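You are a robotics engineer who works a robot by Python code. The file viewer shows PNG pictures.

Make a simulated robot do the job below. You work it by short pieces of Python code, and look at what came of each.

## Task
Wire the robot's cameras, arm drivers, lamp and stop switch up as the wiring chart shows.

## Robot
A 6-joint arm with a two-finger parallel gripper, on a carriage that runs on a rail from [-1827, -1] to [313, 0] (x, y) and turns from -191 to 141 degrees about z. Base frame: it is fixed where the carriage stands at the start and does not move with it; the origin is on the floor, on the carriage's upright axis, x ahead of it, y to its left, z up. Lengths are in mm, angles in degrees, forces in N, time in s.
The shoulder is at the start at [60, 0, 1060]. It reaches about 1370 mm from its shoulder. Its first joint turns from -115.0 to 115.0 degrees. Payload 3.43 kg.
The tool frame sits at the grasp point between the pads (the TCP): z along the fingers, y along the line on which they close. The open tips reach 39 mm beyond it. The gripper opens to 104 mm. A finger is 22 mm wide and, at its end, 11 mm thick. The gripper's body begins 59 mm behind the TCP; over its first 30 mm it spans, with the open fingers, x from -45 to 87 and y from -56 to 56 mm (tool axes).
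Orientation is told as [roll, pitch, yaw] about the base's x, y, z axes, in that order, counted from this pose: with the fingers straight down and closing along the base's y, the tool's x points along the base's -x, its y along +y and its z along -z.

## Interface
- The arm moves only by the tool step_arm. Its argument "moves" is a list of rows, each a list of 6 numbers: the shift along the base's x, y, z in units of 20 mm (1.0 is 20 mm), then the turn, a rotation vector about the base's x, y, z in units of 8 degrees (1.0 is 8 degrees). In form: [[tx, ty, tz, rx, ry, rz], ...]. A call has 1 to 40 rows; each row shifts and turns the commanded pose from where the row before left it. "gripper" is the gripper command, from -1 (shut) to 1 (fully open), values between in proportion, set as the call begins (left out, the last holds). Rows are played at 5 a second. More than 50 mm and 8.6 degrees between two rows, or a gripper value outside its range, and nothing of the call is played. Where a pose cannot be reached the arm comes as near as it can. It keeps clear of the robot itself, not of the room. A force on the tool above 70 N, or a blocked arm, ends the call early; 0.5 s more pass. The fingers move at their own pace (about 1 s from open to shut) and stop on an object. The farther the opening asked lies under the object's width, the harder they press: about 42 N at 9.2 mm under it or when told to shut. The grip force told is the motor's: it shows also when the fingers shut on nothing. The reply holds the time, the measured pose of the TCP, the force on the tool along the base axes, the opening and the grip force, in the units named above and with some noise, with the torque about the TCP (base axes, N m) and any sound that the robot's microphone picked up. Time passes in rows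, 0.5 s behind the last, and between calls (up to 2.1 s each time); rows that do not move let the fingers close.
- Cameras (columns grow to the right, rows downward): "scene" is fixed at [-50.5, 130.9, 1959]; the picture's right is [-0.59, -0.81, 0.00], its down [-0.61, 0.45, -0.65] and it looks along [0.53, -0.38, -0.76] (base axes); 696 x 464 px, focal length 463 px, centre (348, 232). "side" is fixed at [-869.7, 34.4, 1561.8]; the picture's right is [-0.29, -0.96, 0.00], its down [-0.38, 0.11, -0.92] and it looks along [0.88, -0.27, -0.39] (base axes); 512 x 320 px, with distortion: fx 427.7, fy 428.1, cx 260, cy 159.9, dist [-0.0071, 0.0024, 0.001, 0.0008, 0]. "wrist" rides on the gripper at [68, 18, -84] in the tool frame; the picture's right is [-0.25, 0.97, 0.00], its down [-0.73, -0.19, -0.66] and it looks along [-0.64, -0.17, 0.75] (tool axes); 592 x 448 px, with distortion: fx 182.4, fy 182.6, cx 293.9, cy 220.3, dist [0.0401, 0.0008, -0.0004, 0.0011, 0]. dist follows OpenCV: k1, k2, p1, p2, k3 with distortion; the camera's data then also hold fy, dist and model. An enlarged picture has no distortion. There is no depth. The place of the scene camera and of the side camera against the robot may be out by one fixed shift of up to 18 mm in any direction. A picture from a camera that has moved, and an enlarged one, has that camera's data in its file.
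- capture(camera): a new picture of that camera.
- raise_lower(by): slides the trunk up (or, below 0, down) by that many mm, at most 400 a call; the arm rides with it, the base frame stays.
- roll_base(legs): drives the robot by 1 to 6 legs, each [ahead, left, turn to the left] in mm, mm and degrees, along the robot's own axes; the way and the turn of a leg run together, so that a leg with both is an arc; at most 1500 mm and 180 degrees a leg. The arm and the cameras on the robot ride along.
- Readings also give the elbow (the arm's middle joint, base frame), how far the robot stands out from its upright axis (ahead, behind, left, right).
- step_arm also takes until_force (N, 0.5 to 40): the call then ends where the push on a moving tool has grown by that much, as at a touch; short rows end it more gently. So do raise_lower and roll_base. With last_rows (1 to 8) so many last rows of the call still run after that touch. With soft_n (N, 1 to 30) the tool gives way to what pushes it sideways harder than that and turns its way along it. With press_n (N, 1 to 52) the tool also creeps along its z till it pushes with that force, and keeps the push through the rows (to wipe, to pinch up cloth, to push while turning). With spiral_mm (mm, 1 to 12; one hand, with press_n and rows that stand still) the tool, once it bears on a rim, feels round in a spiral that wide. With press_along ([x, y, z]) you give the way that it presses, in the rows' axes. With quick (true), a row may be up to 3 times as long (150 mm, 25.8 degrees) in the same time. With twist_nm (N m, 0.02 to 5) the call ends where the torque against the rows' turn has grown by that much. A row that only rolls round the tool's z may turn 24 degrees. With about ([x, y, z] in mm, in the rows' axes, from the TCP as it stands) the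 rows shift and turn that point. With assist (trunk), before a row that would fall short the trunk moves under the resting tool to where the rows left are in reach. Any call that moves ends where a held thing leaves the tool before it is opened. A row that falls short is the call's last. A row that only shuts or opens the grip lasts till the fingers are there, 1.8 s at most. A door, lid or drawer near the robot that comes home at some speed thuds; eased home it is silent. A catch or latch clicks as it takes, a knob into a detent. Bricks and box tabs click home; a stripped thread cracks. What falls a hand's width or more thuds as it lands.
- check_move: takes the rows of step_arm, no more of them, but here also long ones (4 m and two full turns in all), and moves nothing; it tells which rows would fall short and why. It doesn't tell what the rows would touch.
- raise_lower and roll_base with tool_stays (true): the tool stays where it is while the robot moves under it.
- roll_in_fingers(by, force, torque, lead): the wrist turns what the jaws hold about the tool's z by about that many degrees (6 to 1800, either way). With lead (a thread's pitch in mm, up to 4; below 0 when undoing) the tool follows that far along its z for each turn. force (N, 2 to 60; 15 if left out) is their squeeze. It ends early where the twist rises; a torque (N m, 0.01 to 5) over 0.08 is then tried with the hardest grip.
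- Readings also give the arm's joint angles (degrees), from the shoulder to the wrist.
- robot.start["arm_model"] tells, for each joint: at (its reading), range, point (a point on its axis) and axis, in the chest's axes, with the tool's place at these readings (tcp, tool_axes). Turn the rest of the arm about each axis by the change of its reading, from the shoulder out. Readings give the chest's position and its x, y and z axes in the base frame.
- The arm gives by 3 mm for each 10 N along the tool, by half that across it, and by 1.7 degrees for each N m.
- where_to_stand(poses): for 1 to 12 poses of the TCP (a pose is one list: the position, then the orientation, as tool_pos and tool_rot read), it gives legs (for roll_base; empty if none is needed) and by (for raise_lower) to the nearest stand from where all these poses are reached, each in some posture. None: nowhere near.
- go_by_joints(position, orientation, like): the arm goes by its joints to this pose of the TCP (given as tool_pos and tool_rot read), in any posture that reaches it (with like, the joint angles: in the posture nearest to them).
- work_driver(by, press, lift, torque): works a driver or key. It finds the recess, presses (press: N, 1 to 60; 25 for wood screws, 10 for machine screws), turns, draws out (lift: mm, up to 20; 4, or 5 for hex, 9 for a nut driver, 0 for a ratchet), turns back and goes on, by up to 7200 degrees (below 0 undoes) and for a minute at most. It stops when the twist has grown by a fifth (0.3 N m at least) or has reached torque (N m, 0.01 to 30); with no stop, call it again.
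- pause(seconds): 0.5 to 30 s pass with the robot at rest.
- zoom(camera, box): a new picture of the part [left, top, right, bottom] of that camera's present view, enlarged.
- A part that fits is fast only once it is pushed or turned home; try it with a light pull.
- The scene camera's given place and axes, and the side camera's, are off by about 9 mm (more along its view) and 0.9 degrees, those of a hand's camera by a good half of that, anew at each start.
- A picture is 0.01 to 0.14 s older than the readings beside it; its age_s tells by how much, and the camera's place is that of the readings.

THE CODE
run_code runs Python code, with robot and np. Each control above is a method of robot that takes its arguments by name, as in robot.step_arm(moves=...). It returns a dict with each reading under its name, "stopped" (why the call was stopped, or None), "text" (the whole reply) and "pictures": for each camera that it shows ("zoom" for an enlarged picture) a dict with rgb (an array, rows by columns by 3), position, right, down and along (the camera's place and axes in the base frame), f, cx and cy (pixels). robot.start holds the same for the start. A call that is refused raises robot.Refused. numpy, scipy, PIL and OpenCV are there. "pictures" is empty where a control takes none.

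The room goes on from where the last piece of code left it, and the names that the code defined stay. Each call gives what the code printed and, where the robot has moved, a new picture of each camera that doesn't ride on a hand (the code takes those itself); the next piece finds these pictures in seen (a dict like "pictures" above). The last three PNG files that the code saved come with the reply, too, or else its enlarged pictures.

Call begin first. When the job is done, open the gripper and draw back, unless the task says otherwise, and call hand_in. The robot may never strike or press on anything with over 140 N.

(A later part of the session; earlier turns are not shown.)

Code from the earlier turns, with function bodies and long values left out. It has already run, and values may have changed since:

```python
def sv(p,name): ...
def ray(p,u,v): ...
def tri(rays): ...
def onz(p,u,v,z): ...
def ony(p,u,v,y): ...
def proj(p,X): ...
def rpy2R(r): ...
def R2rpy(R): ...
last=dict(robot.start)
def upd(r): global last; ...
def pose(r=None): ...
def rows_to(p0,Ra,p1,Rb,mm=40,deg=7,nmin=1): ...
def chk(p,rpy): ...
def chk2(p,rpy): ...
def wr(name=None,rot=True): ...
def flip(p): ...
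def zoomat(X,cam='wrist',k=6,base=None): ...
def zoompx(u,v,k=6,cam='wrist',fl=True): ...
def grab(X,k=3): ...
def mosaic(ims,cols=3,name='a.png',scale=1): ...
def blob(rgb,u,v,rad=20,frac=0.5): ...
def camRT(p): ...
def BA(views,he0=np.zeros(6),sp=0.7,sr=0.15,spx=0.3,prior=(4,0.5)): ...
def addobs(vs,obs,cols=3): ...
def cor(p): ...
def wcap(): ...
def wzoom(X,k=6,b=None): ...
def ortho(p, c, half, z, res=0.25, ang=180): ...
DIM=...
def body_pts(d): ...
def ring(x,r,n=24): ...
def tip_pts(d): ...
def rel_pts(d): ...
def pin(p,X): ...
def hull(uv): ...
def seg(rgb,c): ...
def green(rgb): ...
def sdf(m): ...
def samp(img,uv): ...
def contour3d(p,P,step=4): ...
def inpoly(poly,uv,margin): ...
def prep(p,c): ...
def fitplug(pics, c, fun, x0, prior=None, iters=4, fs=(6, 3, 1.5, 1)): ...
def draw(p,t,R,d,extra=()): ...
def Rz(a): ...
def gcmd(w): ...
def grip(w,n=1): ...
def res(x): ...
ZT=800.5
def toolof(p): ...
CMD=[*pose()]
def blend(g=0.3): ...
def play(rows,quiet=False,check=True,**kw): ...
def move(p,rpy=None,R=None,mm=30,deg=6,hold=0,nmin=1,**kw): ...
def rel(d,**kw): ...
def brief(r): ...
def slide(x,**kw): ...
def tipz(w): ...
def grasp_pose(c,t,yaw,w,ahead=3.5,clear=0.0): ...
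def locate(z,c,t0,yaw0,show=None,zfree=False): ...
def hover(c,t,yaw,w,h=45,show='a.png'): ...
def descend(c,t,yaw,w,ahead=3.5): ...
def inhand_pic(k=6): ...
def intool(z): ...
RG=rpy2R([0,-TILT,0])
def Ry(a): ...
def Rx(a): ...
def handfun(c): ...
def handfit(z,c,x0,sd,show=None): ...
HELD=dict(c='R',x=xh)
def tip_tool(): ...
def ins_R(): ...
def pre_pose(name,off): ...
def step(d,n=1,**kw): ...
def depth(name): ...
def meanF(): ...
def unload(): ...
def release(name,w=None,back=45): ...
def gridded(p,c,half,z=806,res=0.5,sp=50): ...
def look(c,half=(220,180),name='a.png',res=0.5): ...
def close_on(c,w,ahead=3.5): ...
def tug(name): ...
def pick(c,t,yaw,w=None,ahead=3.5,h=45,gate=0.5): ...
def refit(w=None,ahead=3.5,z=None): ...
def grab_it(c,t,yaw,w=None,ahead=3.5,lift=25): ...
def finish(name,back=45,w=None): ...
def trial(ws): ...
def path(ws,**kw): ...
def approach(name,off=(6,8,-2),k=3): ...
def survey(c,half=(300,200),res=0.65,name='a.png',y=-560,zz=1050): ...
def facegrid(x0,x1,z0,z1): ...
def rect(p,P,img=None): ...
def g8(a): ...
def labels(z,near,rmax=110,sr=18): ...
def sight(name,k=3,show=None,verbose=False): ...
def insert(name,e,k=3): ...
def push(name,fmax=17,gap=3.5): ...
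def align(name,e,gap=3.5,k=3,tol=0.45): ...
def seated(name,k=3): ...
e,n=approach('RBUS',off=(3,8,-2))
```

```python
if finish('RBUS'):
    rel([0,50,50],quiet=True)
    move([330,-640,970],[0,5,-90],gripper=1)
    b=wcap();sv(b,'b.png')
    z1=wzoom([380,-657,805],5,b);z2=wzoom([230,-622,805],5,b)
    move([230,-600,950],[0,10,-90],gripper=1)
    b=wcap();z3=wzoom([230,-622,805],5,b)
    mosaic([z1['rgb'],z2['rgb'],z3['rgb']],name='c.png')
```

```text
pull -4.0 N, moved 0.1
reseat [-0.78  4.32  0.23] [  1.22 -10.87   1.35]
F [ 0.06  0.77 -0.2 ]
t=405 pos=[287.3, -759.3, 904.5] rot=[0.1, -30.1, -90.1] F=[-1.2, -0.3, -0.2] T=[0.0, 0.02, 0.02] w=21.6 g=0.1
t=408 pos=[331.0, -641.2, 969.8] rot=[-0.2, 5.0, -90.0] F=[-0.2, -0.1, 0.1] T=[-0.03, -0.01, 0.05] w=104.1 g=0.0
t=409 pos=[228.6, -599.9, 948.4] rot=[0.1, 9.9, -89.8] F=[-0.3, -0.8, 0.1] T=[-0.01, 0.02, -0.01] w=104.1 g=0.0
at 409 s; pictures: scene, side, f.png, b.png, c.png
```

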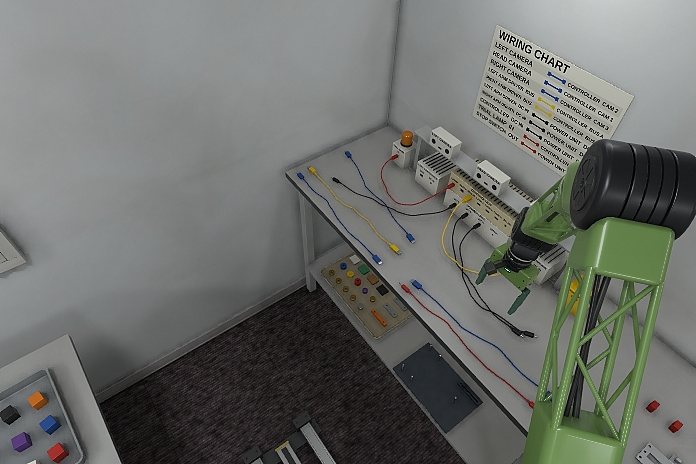

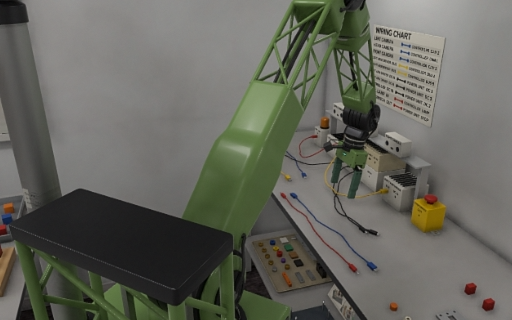

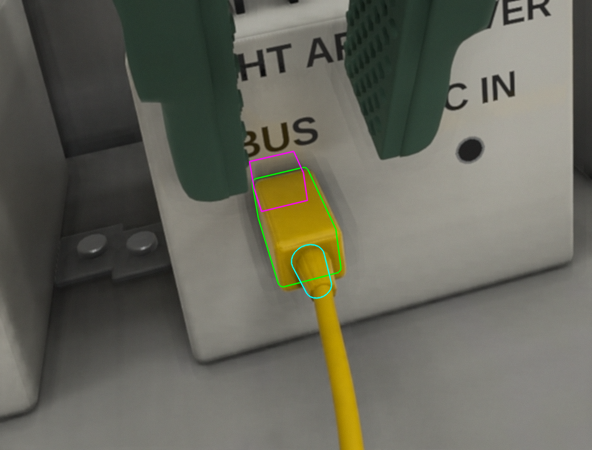

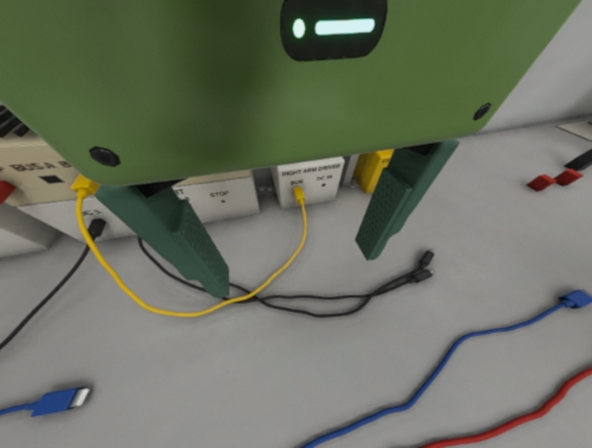

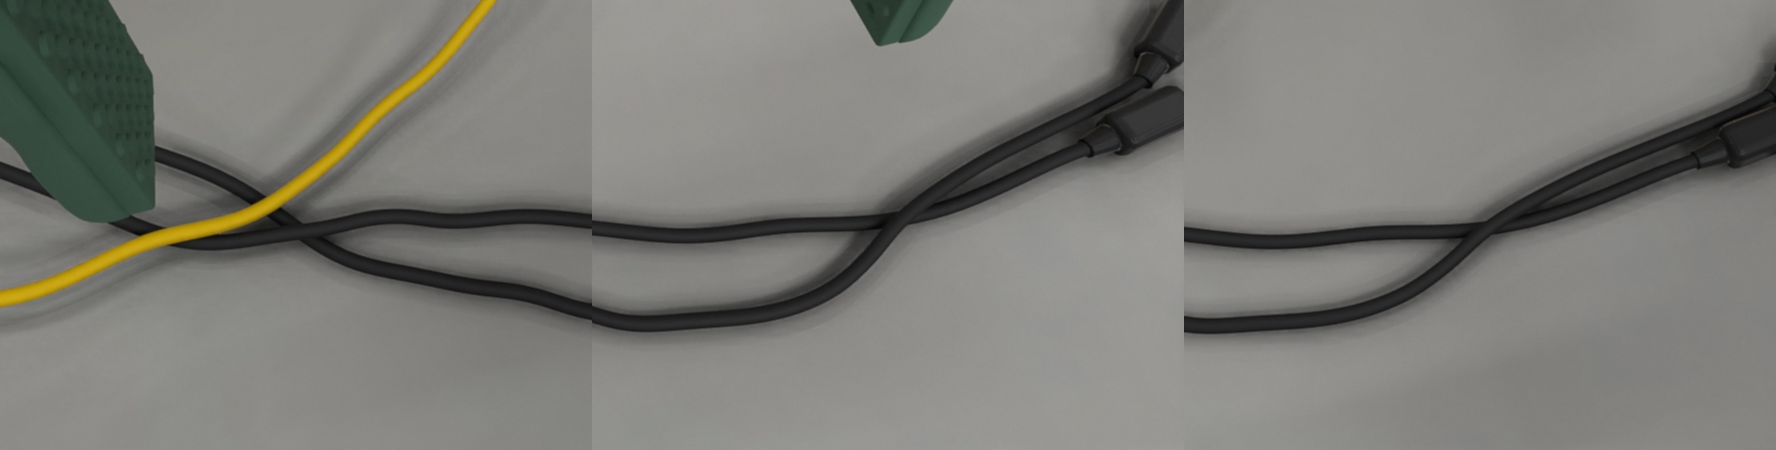

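```python
def setdown(w=None,up=40):
    c=HELD['c'];w=w or DIM[c]['W']+8
    p=CMD[0].copy();zg=ZT-(RG@[11,0,tipz(w)])[2]
    move([p[0],p[1],zg+5],quiet=True)
    r=play([[0,0,-0.04,0,0,0]]*8,until_force=2.5)
    step([0,0,0.8],quiet=True)
    play([[0]*6]*2,gripper=gcmd(w),check=False,quiet=True)
    t,R,d=handfun(c)(HELD['x']);T=CMD[0]+CMD[1]@t
    rel([0,0,up],mm=10,quiet=True);return T
path([([170,-630,940],[0,-10,-120]),([130,-645,910],[0,-30,-148])],gripper=gcmd(17))
t,yaw,g=hover('K',[106,-661,806],-148,17,show='h.png')
```

```text
t=412 pos=[129.4, -645.1, 911.3] rot=[-0.2, -30.0, -147.7] F=[-0.2, 0.6, -0.4] T=[0.0, 0.02, -0.02] w=16.9 g=0.1
joints [3.3, 45.5, 0.0, 114.5, -52.9, 38.1, 146.5]
t=412 pos=[126.5, -648.8, 871.6] rot=[-0.3, -30.0, -147.6] F=[-0.4, -1.2, 0.5] T=[0.01, 0.02, 0.01] w=16.9 g=0.0
plug K [ 105.37 -661.57 -147.28] med 0.79 inl 0.62
at 413 s; pictures: scene, side, h.png
```

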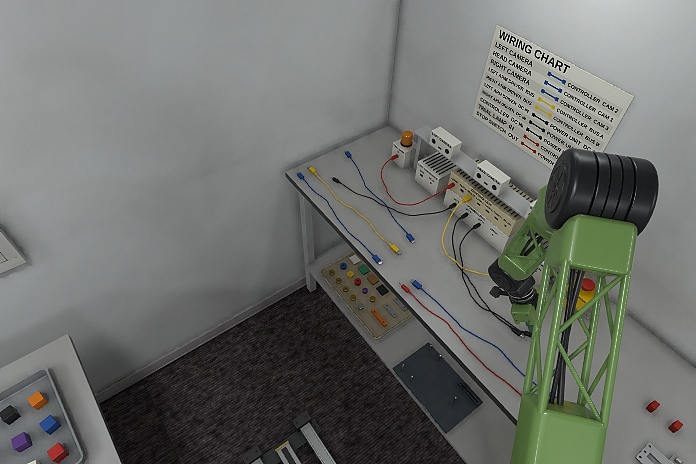

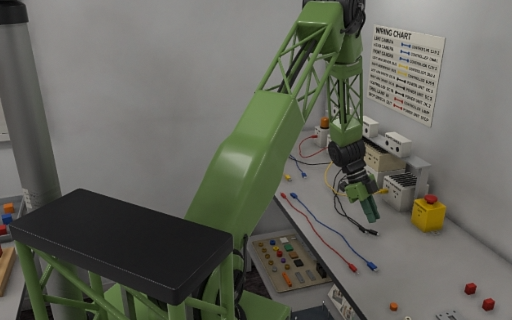

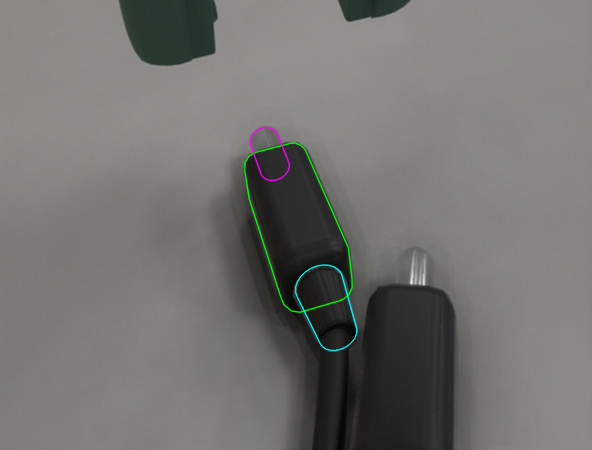

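```python
ims=grab_it('K',t,yaw,17,ahead=-3,lift=12)
if ims:
    path([([175,-690,842],[0,-30,-145])],mm=12)
    T=setdown(19);print(T)
    ok=pick('K',T,-145,gate=0.45)
```

```text
t=416 pos=[121.3, -651.2, 826.2] rot=[-0.3, -29.9, -147.0] F=[0.0, -0.1, 0.4] T=[0.01, 0.0, -0.01] w=16.9 g=0.0 | stopped in row 12: the force on the tool changed by as much as was asked; the commanded pose now lies on the r
low corner z 800.7
t=417 pos=[121.3, -651.2, 826.1] rot=[-0.3, -29.9, -147.0] F=[-0.1, 0.8, -0.3] T=[-0.01, 0.02, -0.01] w=12.0 g=41.4 | mean force: [-0.02, -0.09, 0.05]
t=418 pos=[120.7, -651.5, 837.2] rot=[-0.3, -29.9, -147.0] F=[-0.5, -1.1, -1.0] T=[-0.02, 0.03, -0.01] w=12.0 g=42.2
in hand [ 16.28   0.06 -19.91  -0.01  -0.     0.04] med 0.88 inl 0.72
t=420 pos=[175.2, -688.7, 842.4] rot=[0.4, -30.0, -145.1] F=[0.2, 0.7, -0.4] T=[0.0, 0.02, 0.0] w=12.0 g=42.2
joints [3.0, 52.8, 0.0, 106.7, -54.6, 37.5, 145.7]
t=423 pos=[175.5, -692.0, 826.4] rot=[0.3, -30.0, -145.1] F=[0.1, 0.5, 1.4] T=[0.01, 0.03, -0.01] w=12.0 g=41.7 | stopped in row 8: the force on the tool changed by as much as was asked; the commanded pose now lies on the ro
[ 161.72 -701.32  807.01]
t=426 pos=[180.6, -687.6, 871.8] rot=[0.2, -29.9, -145.1] F=[-0.6, -1.0, 0.3] T=[0.01, -0.03, 0.0] w=18.8 g=0.1
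plug K [ 162.59 -700.49 -140.38] med 1.29 inl 0.55
t=429 pos=[180.7, -683.5, 826.1] rot=[0.0, -30.0, -140.6] F=[0.3, -0.4, 0.7] T=[-0.03, 0.02, 0.03] w=18.8 g=0.0 | stopped in row 11: the force on the tool changed by as much as was asked; the commanded pose now lies on the r
low corner z 800.3
t=430 pos=[180.7, -683.5, 826.0] rot=[0.0, -30.0, -140.6] F=[-0.2, 0.5, 0.4] T=[-0.03, 0.02, -0.01] w=12.0 g=42.1 | mean force: [-0.16, -0.03, -0.21]
t=431 pos=[181.5, -683.5, 850.8] rot=[-0.1, -30.0, -140.6] F=[0.2, -0.3, 0.2] T=[-0.01, -0.02, -0.02] w=12.0 g=41.6
in hand [ 26.19   0.01 -20.3    0.12   0.     0.03] med 1.30 inl 0.66
at 431 s; pictures: scene, side, h.png
```

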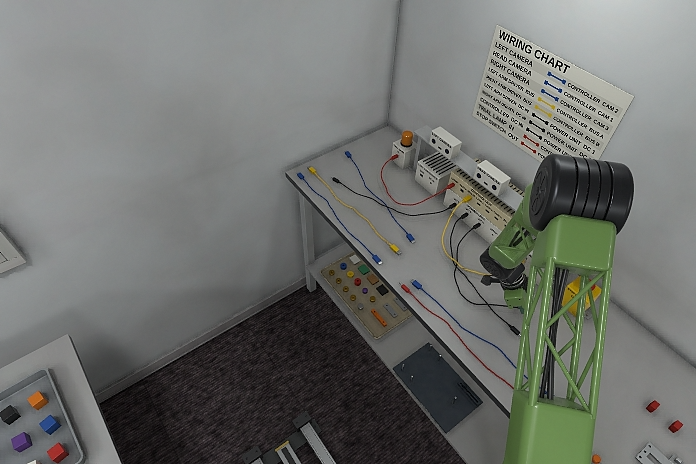

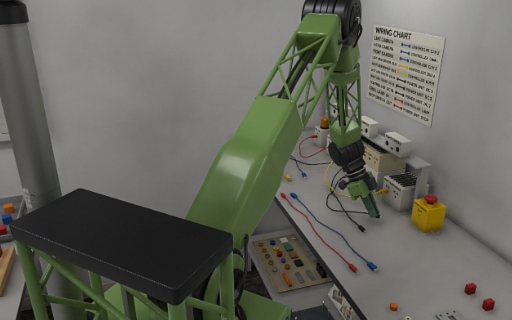

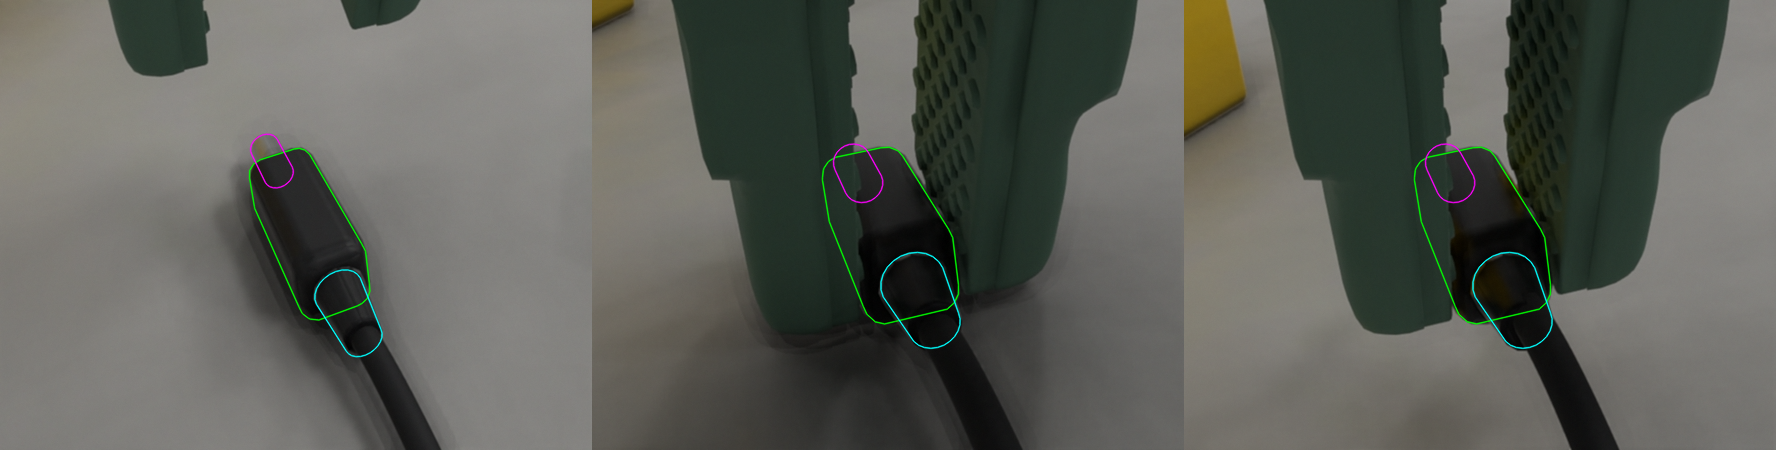

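```python
path([([215,-695,872],[0,-30,-120]),([242,-720,868],[0,-30,-90])])
e,n=approach('RDC')
if n>=3:
    ok=insert('RDC',e)
```

```text
t=433 pos=[242.6, -721.2, 867.1] rot=[-0.1, -30.2, -89.9] F=[0.0, -0.3, 0.6] T=[0.01, -0.03, -0.01] w=12.0 g=41.7
joints [3.3, 50.0, 0.0, 110.1, -100.4, 19.9, 138.3]
t=434 pos=[243.9, -768.9, 863.9] rot=[0.0, -30.2, -90.3] F=[0.3, 0.5, -0.1] T=[0.0, -0.02, -0.01] w=12.0 g=41.4
in hand [ 26.16   0.06 -20.38   0.54   0.01  -0.  ] med 1.64 inl 0.63
sight 5 labels [] good 5 med 0.09 tip [ 5.04  6.41 -1.83] corr [-0.95 -0.09  0.27] rpy [ -0.15 -30.27 -90.26]
sight 4 labels [] good 4 med 0.12 tip [1.39 4.94 1.16] corr [-0.2  -0.36  0.36] rpy [ -0.14 -30.31 -90.1 ]
sight 4 labels [] good 4 med 0.10 tip [0.23 4.15 1.36] corr [-0.72 -0.58  1.16] rpy [ -0.11 -30.32 -90.22]
sight 4 labels [] good 4 med 0.04 tip [-0.16  2.63  1.02] corr [-0.52  0.03 -0.47] rpy [ -0.05 -30.23 -90.19]
 stop [0.8, -0.1, -0.1] [ 0.58 -3.39 -0.04]
   [0.4, 4.4, 0.6] [ 0.52 -3.45 -0.1 ] []
   [0.3, 8.8, -0.2] [-0.19 -4.35 -0.49] []
   [0.8, 9.1, 0.3] [ 1.01 -5.15 -0.19] []
   [0.1, 7.7, 0.2] [ 1.64 -7.95 -0.19] ['heard: snap']
   [-0.3, 13.6, -0.2] [ 1.34 -8.45 -0.09] []
   [-1.1, 20.0, -0.1] [ 1.41 -8.47 -0.11] []
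snap True
sight 4 labels [] good 4 med 0.10 tip [-0.04 -7.59  0.72] corr [-0.46 -0.66  1.3 ] rpy [ -0.24 -29.46 -90.  ]
shoulder short of face by 1.9 (1.4 is usual)
at 445 s; pictures: scene, side, a.png
```

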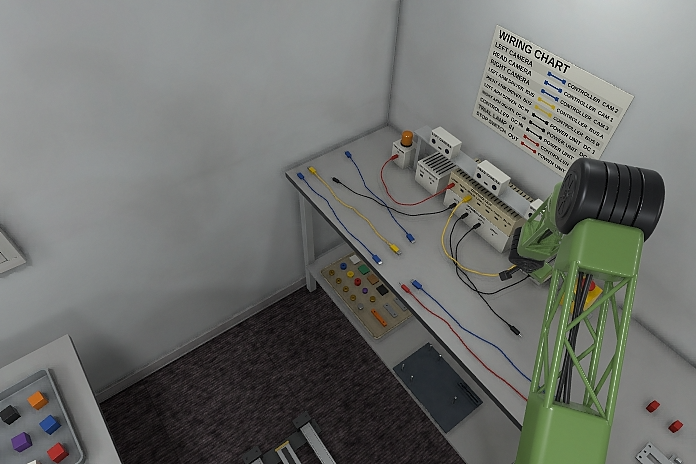

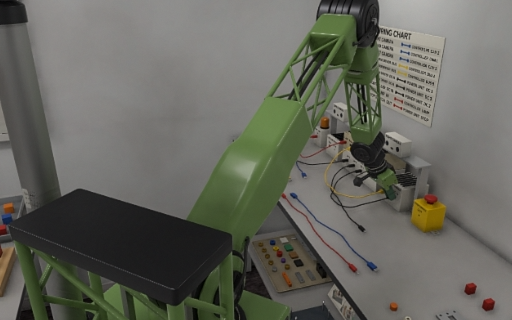

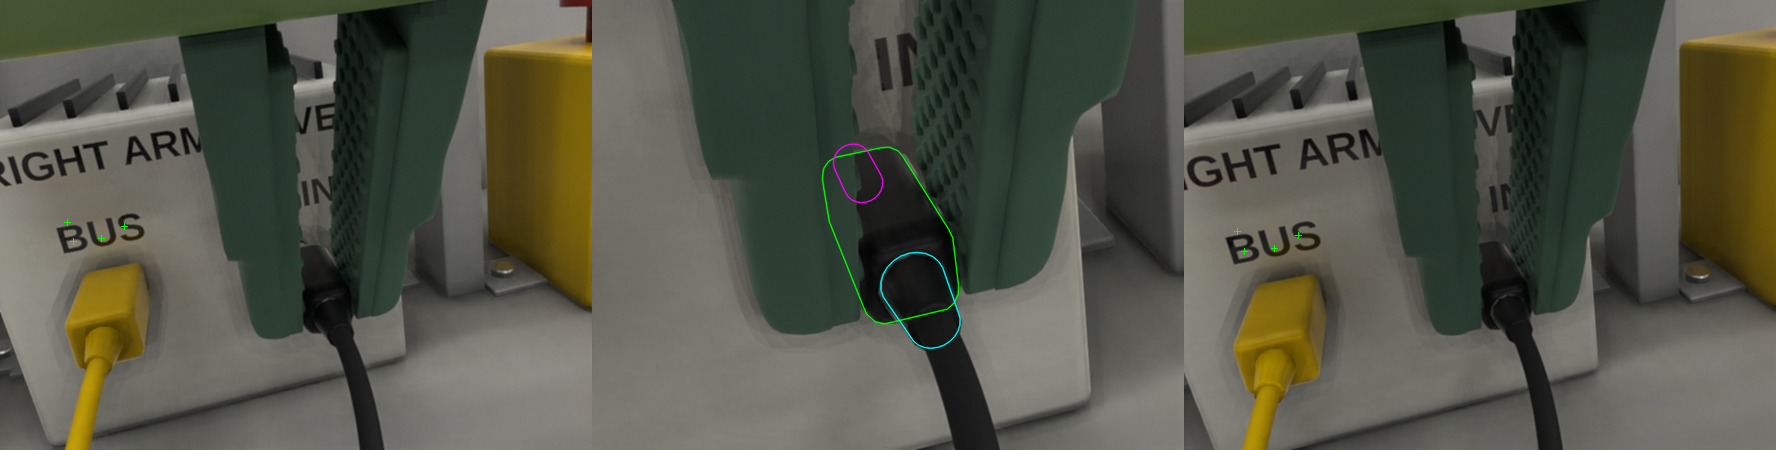

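```python
if finish('RDC'):
    rel([0,50,50],quiet=True)
    b=survey((250,-620),name='b.png')
    path([([360,-500,990],[0,-5,-20]),([400,-476,930],[0,-25,3])],gripper=gcmd(19))
    t,yaw,g=hover('R',[446,-472,806],3,19,show='h.png');print(last['joint angles'])
```

```text
pull -2.3 N, moved 0.0
reseat [ 1.57  6.79 -0.28] [ 1.47 -8.42 -0.06]
F [ 0.52  0.4  -0.71]
t=455 pos=[238.1, -761.2, 904.5] rot=[0.1, -29.9, -90.0] F=[0.4, 0.2, -0.3] T=[0.05, 0.0, 0.06] w=18.9 g=0.1
t=463 pos=[399.1, -475.7, 930.8] rot=[-0.2, -25.0, 2.9] F=[0.5, -0.1, -0.3] T=[-0.03, 0.01, -0.02] w=18.9 g=0.0
joints [-7.8, 43.0, 0.0, 115.5, 83.1, 15.9, -120.6]
t=464 pos=[421.6, -474.1, 871.8] rot=[-0.2, -30.1, 3.0] F=[-0.1, -0.5, -0.6] T=[-0.02, 0.0, -0.02] w=18.9 g=0.1
plug R [ 446.94 -469.27    4.2 ] med 0.68 inl 0.95
[-8.1, 48.4, 0.0, 115.5, 111.9, 20.3, -149.5]
at 464 s; pictures: scene, side, f.png, b.png, h.png
```

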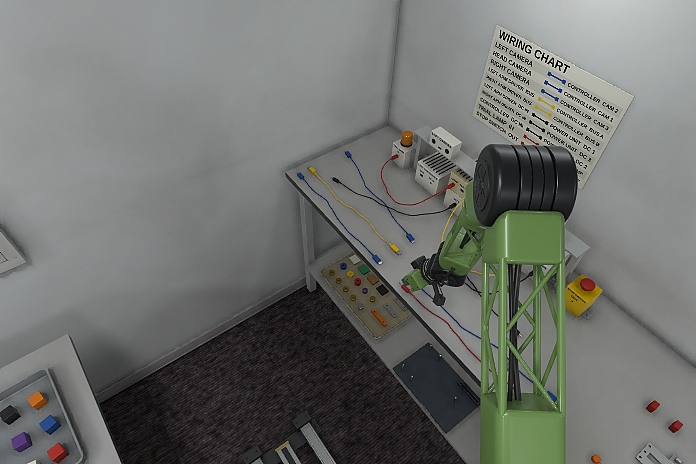

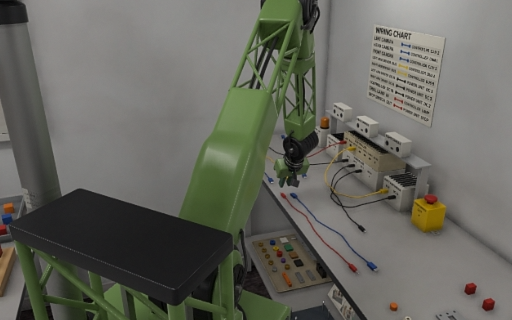

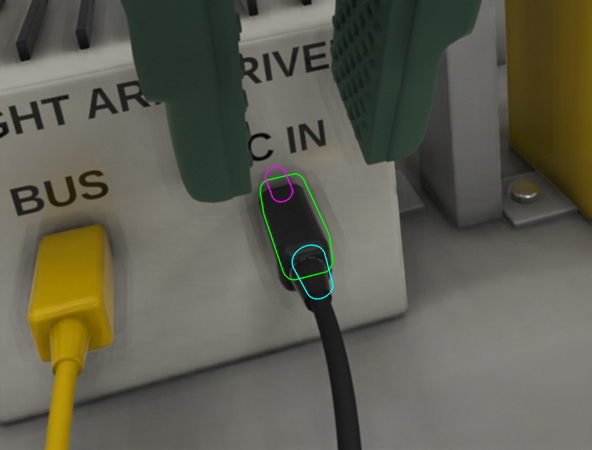

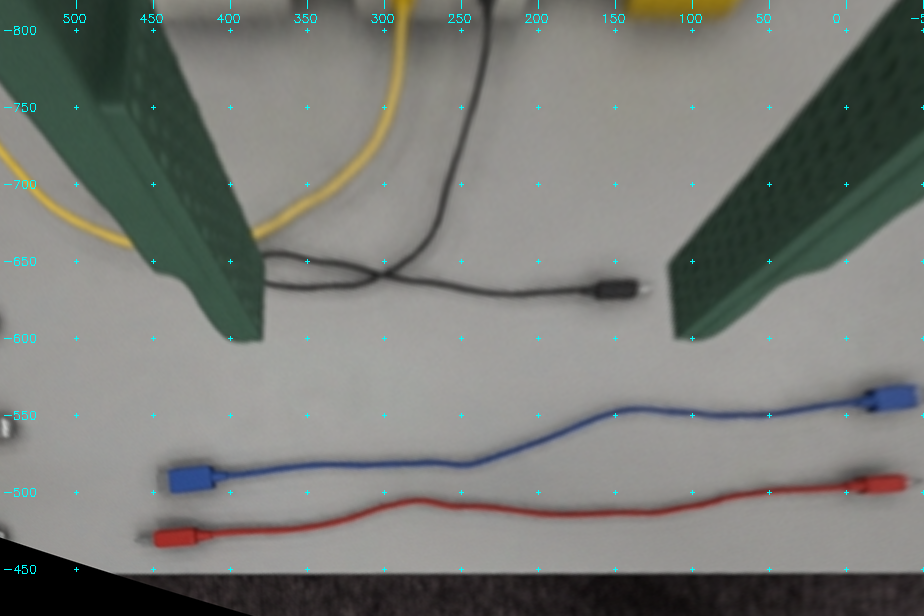

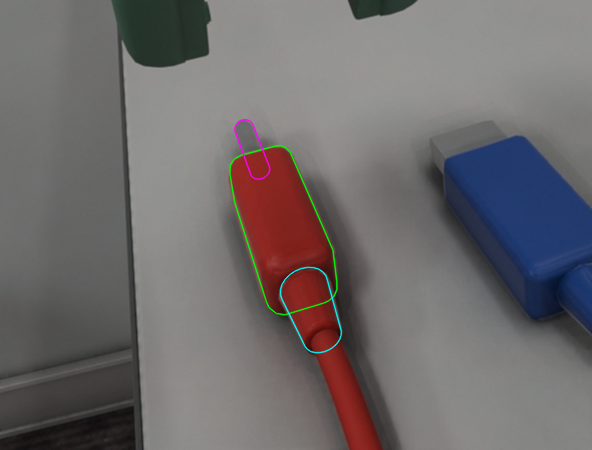

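```python
ims=grab_it('R',t,yaw,19)
if ims:
    mosaic(ims,cols=2,name='h.png')
    path([([470,-480,885],[0,-20,3]),([550,-495,890],[0,-12,0]),([520,-570,915],[0,-12,-40]),([440,-680,920],[0,-12,-85]),([418,-735,895],[0,-30,-90])],mm=20)
    e,n=approach('STOP')
```

```text
t=467 pos=[422.9, -471.6, 827.1] rot=[-0.2, -30.1, 4.0] F=[-0.3, -0.8, -0.4] T=[-0.01, 0.0, 0.0] w=18.9 g=0.1 | stopped in row 11: the force on the tool changed by as much as was asked; the commanded pose now lies on the r
low corner z 801.3
t=468 pos=[423.0, -471.6, 827.0] rot=[-0.2, -30.1, 4.0] F=[-0.1, -0.1, -0.1] T=[0.01, 0.0, -0.01] w=12.2 g=41.5 | mean force: [-0.05, 0.15, 0.33]
t=469 pos=[422.1, -470.5, 850.4] rot=[-0.2, -30.1, 4.0] F=[0.2, 0.7, -0.1] T=[-0.01, 0.04, -0.01] w=12.2 g=42.2
in hand [ 25.18   0.03 -20.32   0.09   0.01  -0.01] med 1.38 inl 0.61
t=475 pos=[418.2, -734.0, 896.2] rot=[-0.1, -30.1, -89.9] F=[0.4, 0.0, -0.8] T=[-0.01, -0.01, 0.0] w=12.2 g=41.9
joints [-4.6, 54.2, 0.0, 90.1, -58.0, 26.5, 100.0]
t=476 pos=[415.6, -762.0, 863.3] rot=[-0.1, -30.1, -89.9] F=[0.6, 0.0, -0.1] T=[0.03, -0.01, 0.01] w=12.2 g=41.9
in hand [ 25.07  -0.07 -20.34   0.29   0.01   0.05] med 1.54 inl 0.57
sight 8 labels [] good 8 med 0.11 tip [ 5.55  8.27 -2.83] corr [-0.36 -0.   -1.69] rpy [ -0.07 -30.07 -89.85]
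at 476 s; pictures: scene, side, h.png, a.png
```

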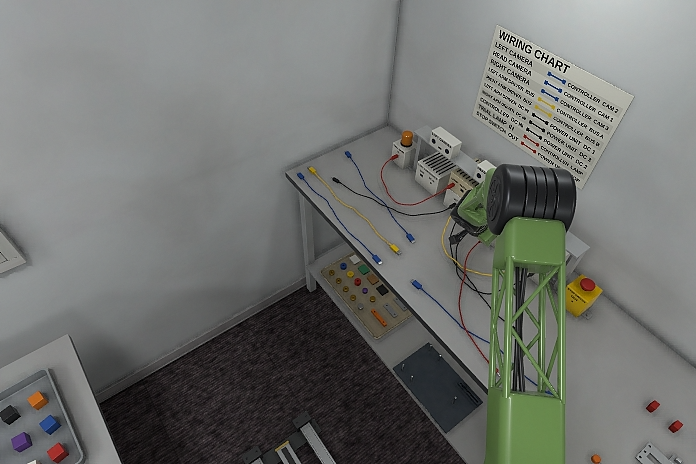

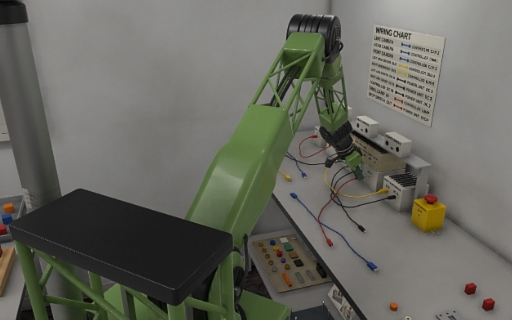

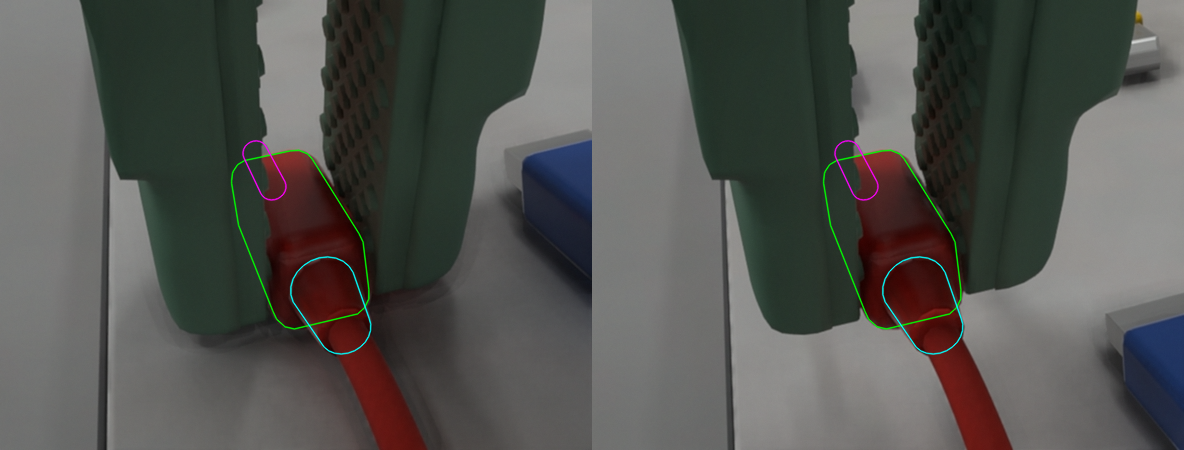

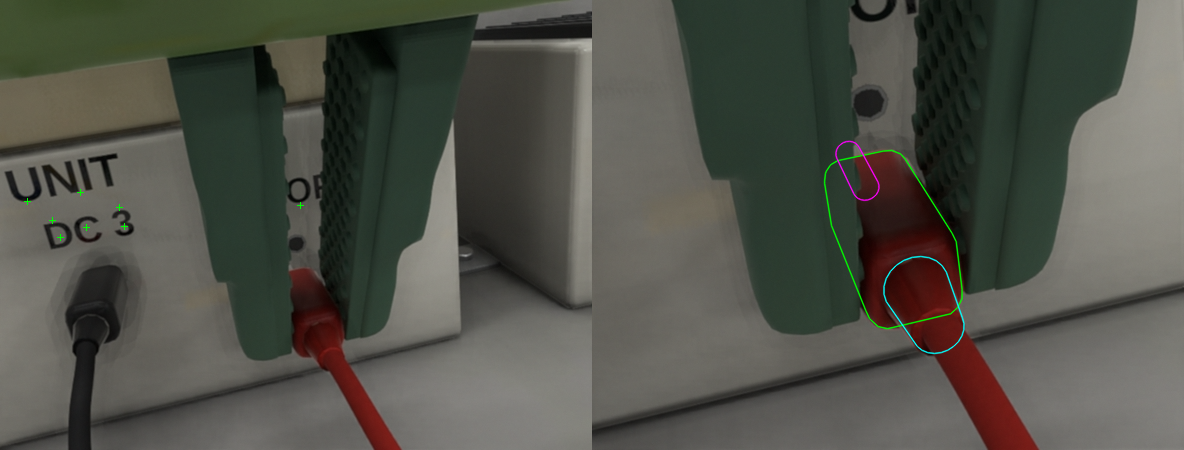

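```python
ok=insert('STOP',e)
if ok and HELD['seat'][1]+14<2.6 and finish('STOP'):
    rel([0,50,60],quiet=True)
    b=survey((200,-600),half=(260,170),res=0.6,name='b.png',y=-530)
```

```text
sight 6 labels [] good 6 med 0.08 tip [-0.08  2.8   0.98] corr [ 0.49  0.15 -0.03] rpy [ -0.04 -30.05 -89.71]
 stop [1.0, 1.1, 0.8] [ 0.8  -5.62  0.5 ]
   [1.4, 6.8, 0.0] [ 0.91 -5.71  0.39] []
   [1.3, 10.3, -0.8] [ 0.34 -8.58  0.83] []
   [2.0, 7.8, -0.9] [  0.07 -10.71   0.09] []
   [1.1, 9.7, -0.4] [  0.01 -13.41   1.59] ['heard: snap']
   [2.5, 13.7, -1.4] [ -0.23 -13.44   1.56] []
   [-0.1, 23.5, -1.2] [ -0.13 -13.47   1.52] []
snap True
sight 5 labels [] good 5 med 0.21 tip [  0.05 -12.03   0.98] corr [-0.63 -0.43 -0.8 ] rpy [ -0.2  -29.27 -89.8 ]
shoulder short of face by 2.0 (1.4 is usual)
pull -2.0 N, moved 0.0
reseat [ 2.08  7.66 -2.45] [ -0.1  -13.34   1.56]
F [ 0.59  0.15 -0.08]
t=501 pos=[411.4, -761.1, 905.8] rot=[0.0, -30.0, -89.8] F=[0.4, 0.0, -0.3] T=[0.0, -0.01, -0.03] w=19.0 g=0.1
at 504 s; pictures: scene, side, a.png, f.png, b.png
```

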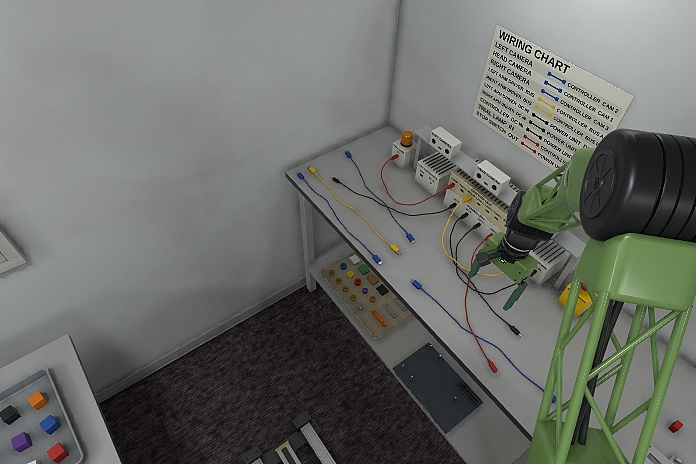

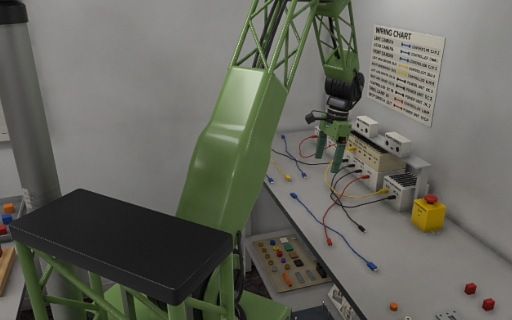

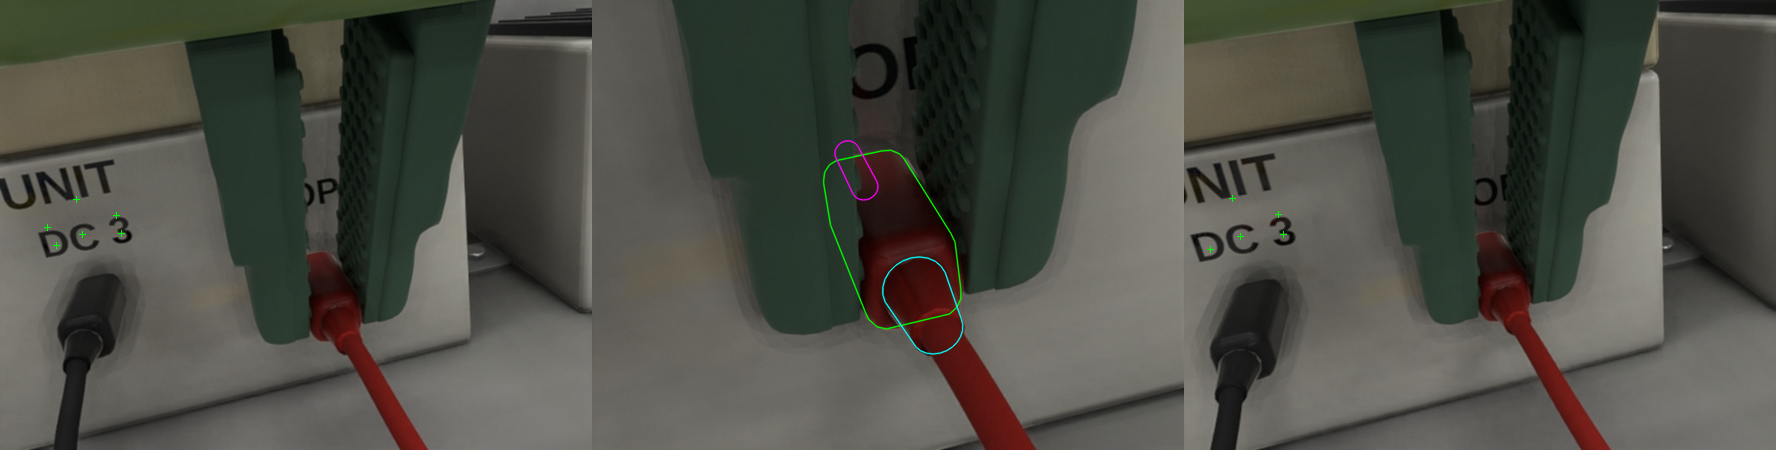

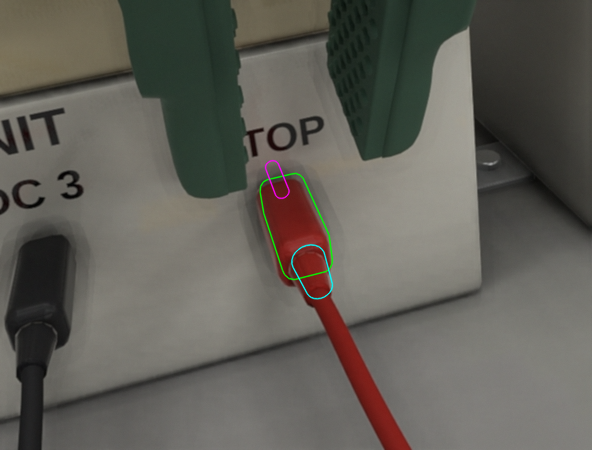

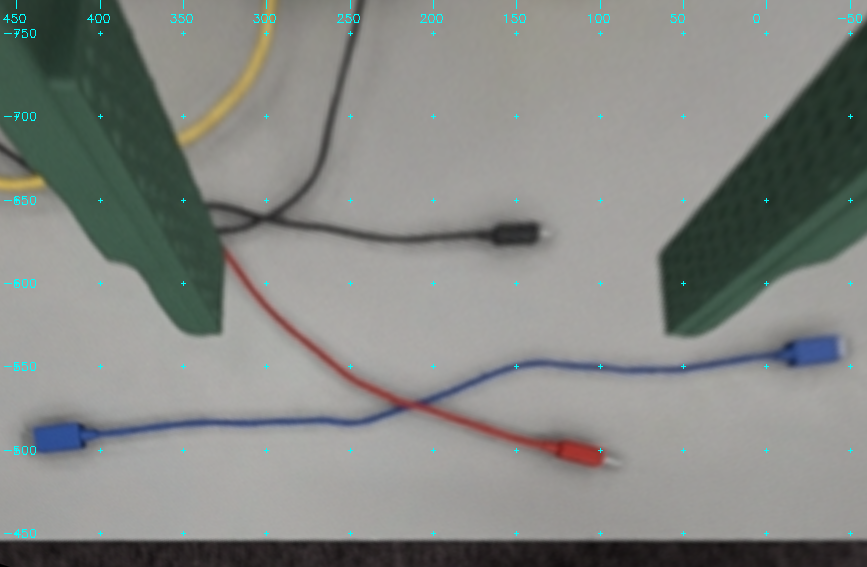

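```python
slide(-420)
path([([140,-510,980],[0,-10,-150]),([140,-503,920],[0,-30,168])],gripper=gcmd(19))
ok=pick('R',[99,-494,806],168);print(last['joint angles'])
```

```text
t=506 pos=[99.3, -531.6, 1051.0] rot=[-0.2, 9.8, -90.1] F=[-0.4, 0.2, -0.3] T=[0.0, -0.03, 0.01] w=104.2 g=0.1
[-419.5, -1.1, -45.6] [-420.9, 0.5, 1062.4]
t=510 pos=[139.9, -501.6, 919.1] rot=[0.1, -30.1, 168.2] F=[0.5, 0.8, 0.0] T=[-0.03, -0.02, 0.02] w=19.1 g=0.0
joints [-7.8, 47.6, 0.0, 105.7, -15.5, 55.3, 166.3]
t=511 pos=[122.8, -498.3, 869.4] rot=[0.1, -30.1, 167.7] F=[0.2, 0.1, -0.6] T=[0.04, 0.0, 0.02] w=19.1 g=0.1
plug R [  98.65 -495.84  166.37] med 0.68 inl 0.94
t=514 pos=[122.0, -502.0, 825.9] rot=[0.0, -30.1, 166.4] F=[0.1, -0.4, 0.5] T=[-0.02, 0.01, 0.04] w=19.1 g=0.0 | stopped in row 11: the force on the tool changed by as much as was asked; the commanded pose now lies on the r
low corner z 800.1
t=515 pos=[122.0, -502.0, 825.8] rot=[0.0, -30.1, 166.4] F=[0.4, -0.1, 0.1] T=[0.02, 0.0, 0.02] w=12.1 g=41.4 | mean force: [0.05, 0.26, -0.02]
t=516 pos=[121.7, -501.9, 851.3] rot=[0.2, -30.1, 166.3] F=[0.4, 0.6, -1.1] T=[0.01, -0.01, -0.03] w=12.1 g=42.0
in hand [ 24.34  -0.   -20.38   0.1    0.01  -0.05] med 1.25 inl 0.74
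[-6.8, 51.8, 0.0, 107.9, -16.4, 49.1, 168.9]
at 516 s; pictures: scene, side, h.png
```

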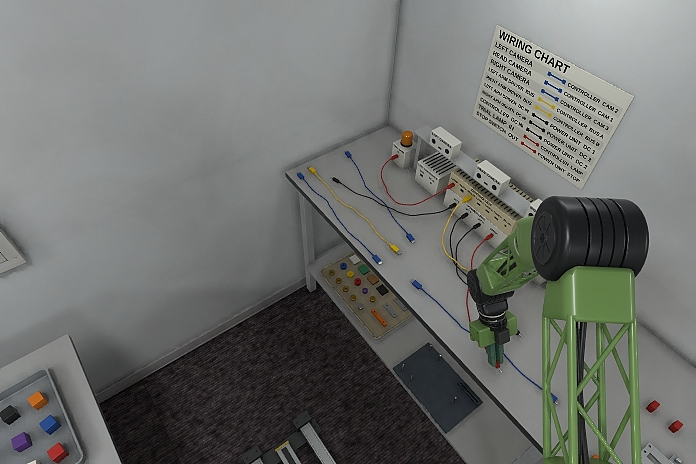

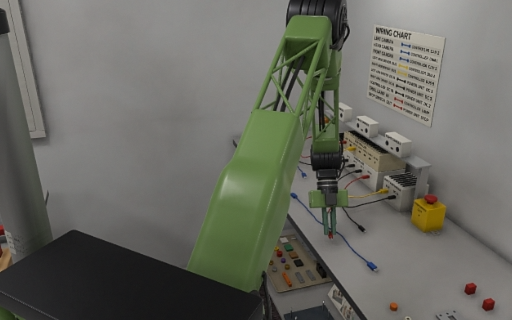

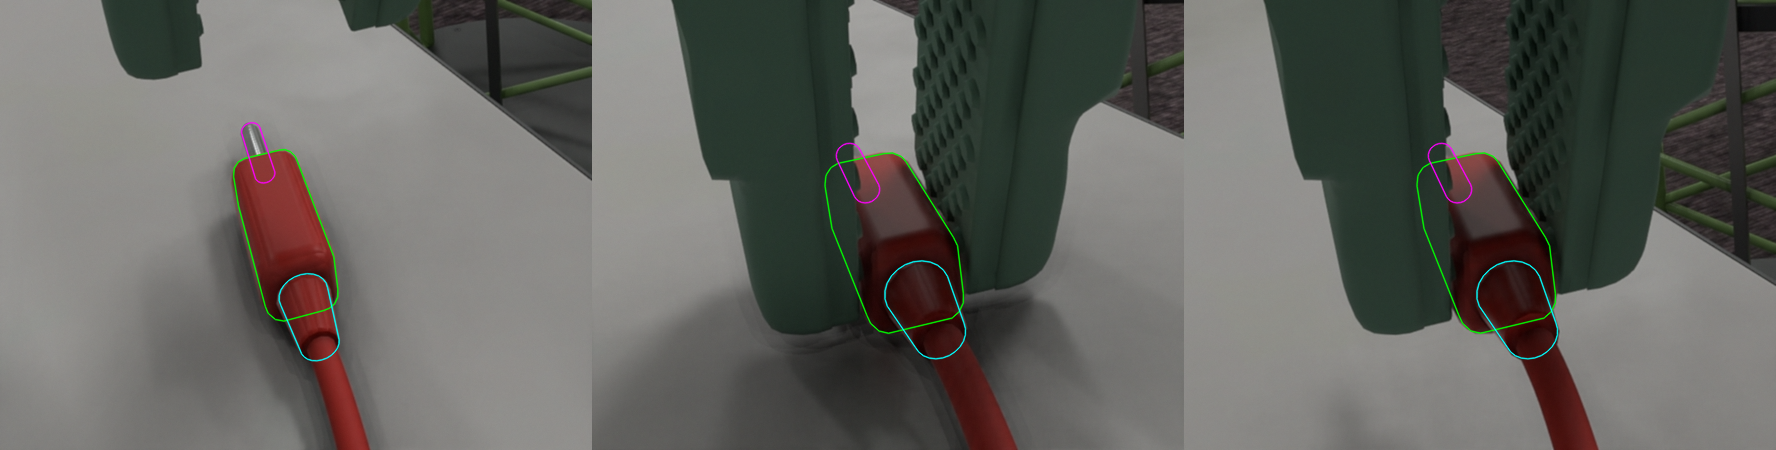

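```python
path([([140,-540,900],[0,-30,-175]),([135,-650,915],[0,-30,-135]),([113,-715,880],[0,-30,-90])],mm=20)
e,n=approach('OUT',off=(7,8,-2))
```

```text
t=520 pos=[112.7, -713.3, 879.5] rot=[0.2, -29.9, -90.0] F=[-0.2, -0.4, 0.0] T=[0.02, 0.04, 0.01] w=12.1 g=42.0
joints [3.6, 48.7, 0.0, 111.6, -101.0, 19.3, 138.7]
t=522 pos=[114.4, -764.2, 864.4] rot=[0.2, -29.9, -90.1] F=[-0.2, 0.4, 0.1] T=[0.05, 0.01, 0.02] w=12.1 g=42.2
in hand [ 24.26  -0.39 -16.02  -8.31   0.01   0.07] med 3.68 inl 0.40
sight 0 labels ['OUT'] good 1 med 0.02 tip [ 6.51  9.36 -1.68] corr [-0.16  0.02  0.03] rpy [  0.12 -29.98 -90.1 ]
at 522 s; pictures: scene, side, a.png
```

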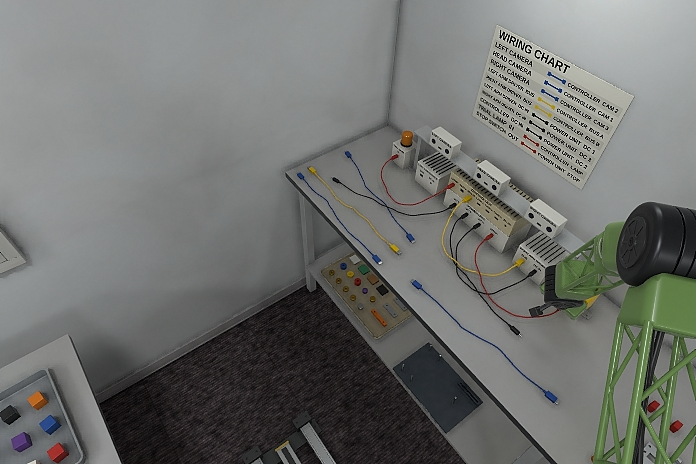

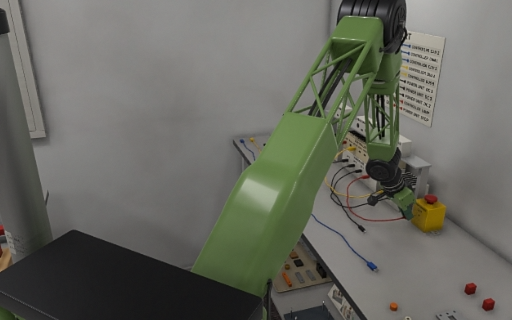

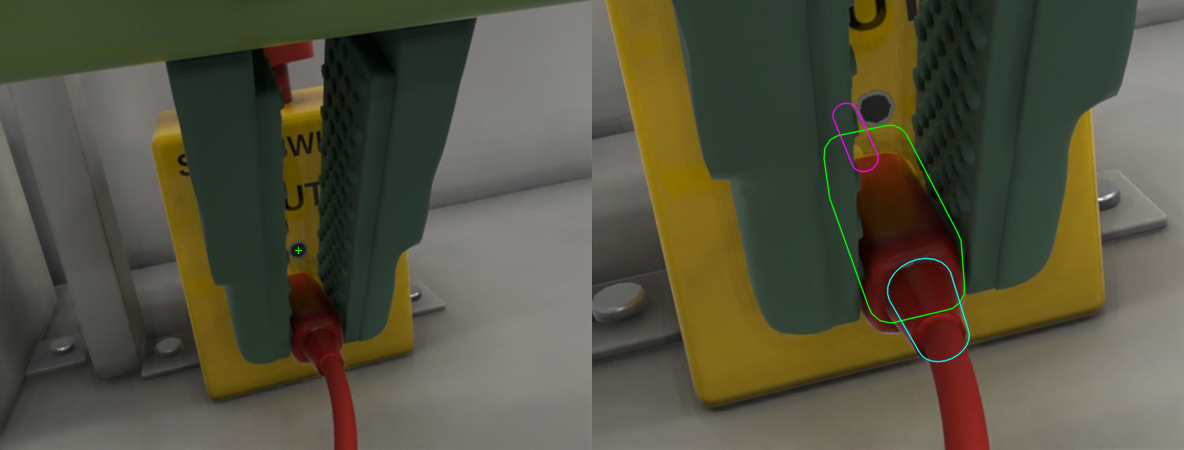

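```python
ok=insert('OUT',e)
```

```text
sight 1 labels [] good 1 med 0.05 tip [ 0.63  2.58 -0.2 ] corr [-0.25  0.15 -0.37] rpy [  0.19 -29.81 -90.16]
 stop [1.1, 0.7, -0.1] [ 1.15 -6.8   0.75]
   [1.8, 6.8, -0.1] [ 1.08 -6.93  0.61] []
   [1.5, 8.8, -1.0] [ 0.35 -7.   -0.35] []
   [3.3, 7.8, -0.1] [  1.21 -10.49   1.55] []
   [3.5, 6.8, -0.2] [  1.31 -12.99   0.45] ['heard: snap']
   [2.1, 14.7, -0.3] [  1.22 -13.16   0.38] []
   [0.1, 21.5, -0.8] [  1.22 -13.19   0.35] []
snap True
sight 0 labels [] good 0 med -1.00 tip [  0.89 -12.68  -0.3 ] corr [0. 0. 0.] rpy [  0.14 -29.28 -89.9 ]
shoulder short of face by 1.3 (1.4 is usual)
at 532 s; pictures: scene, side, a.png
```

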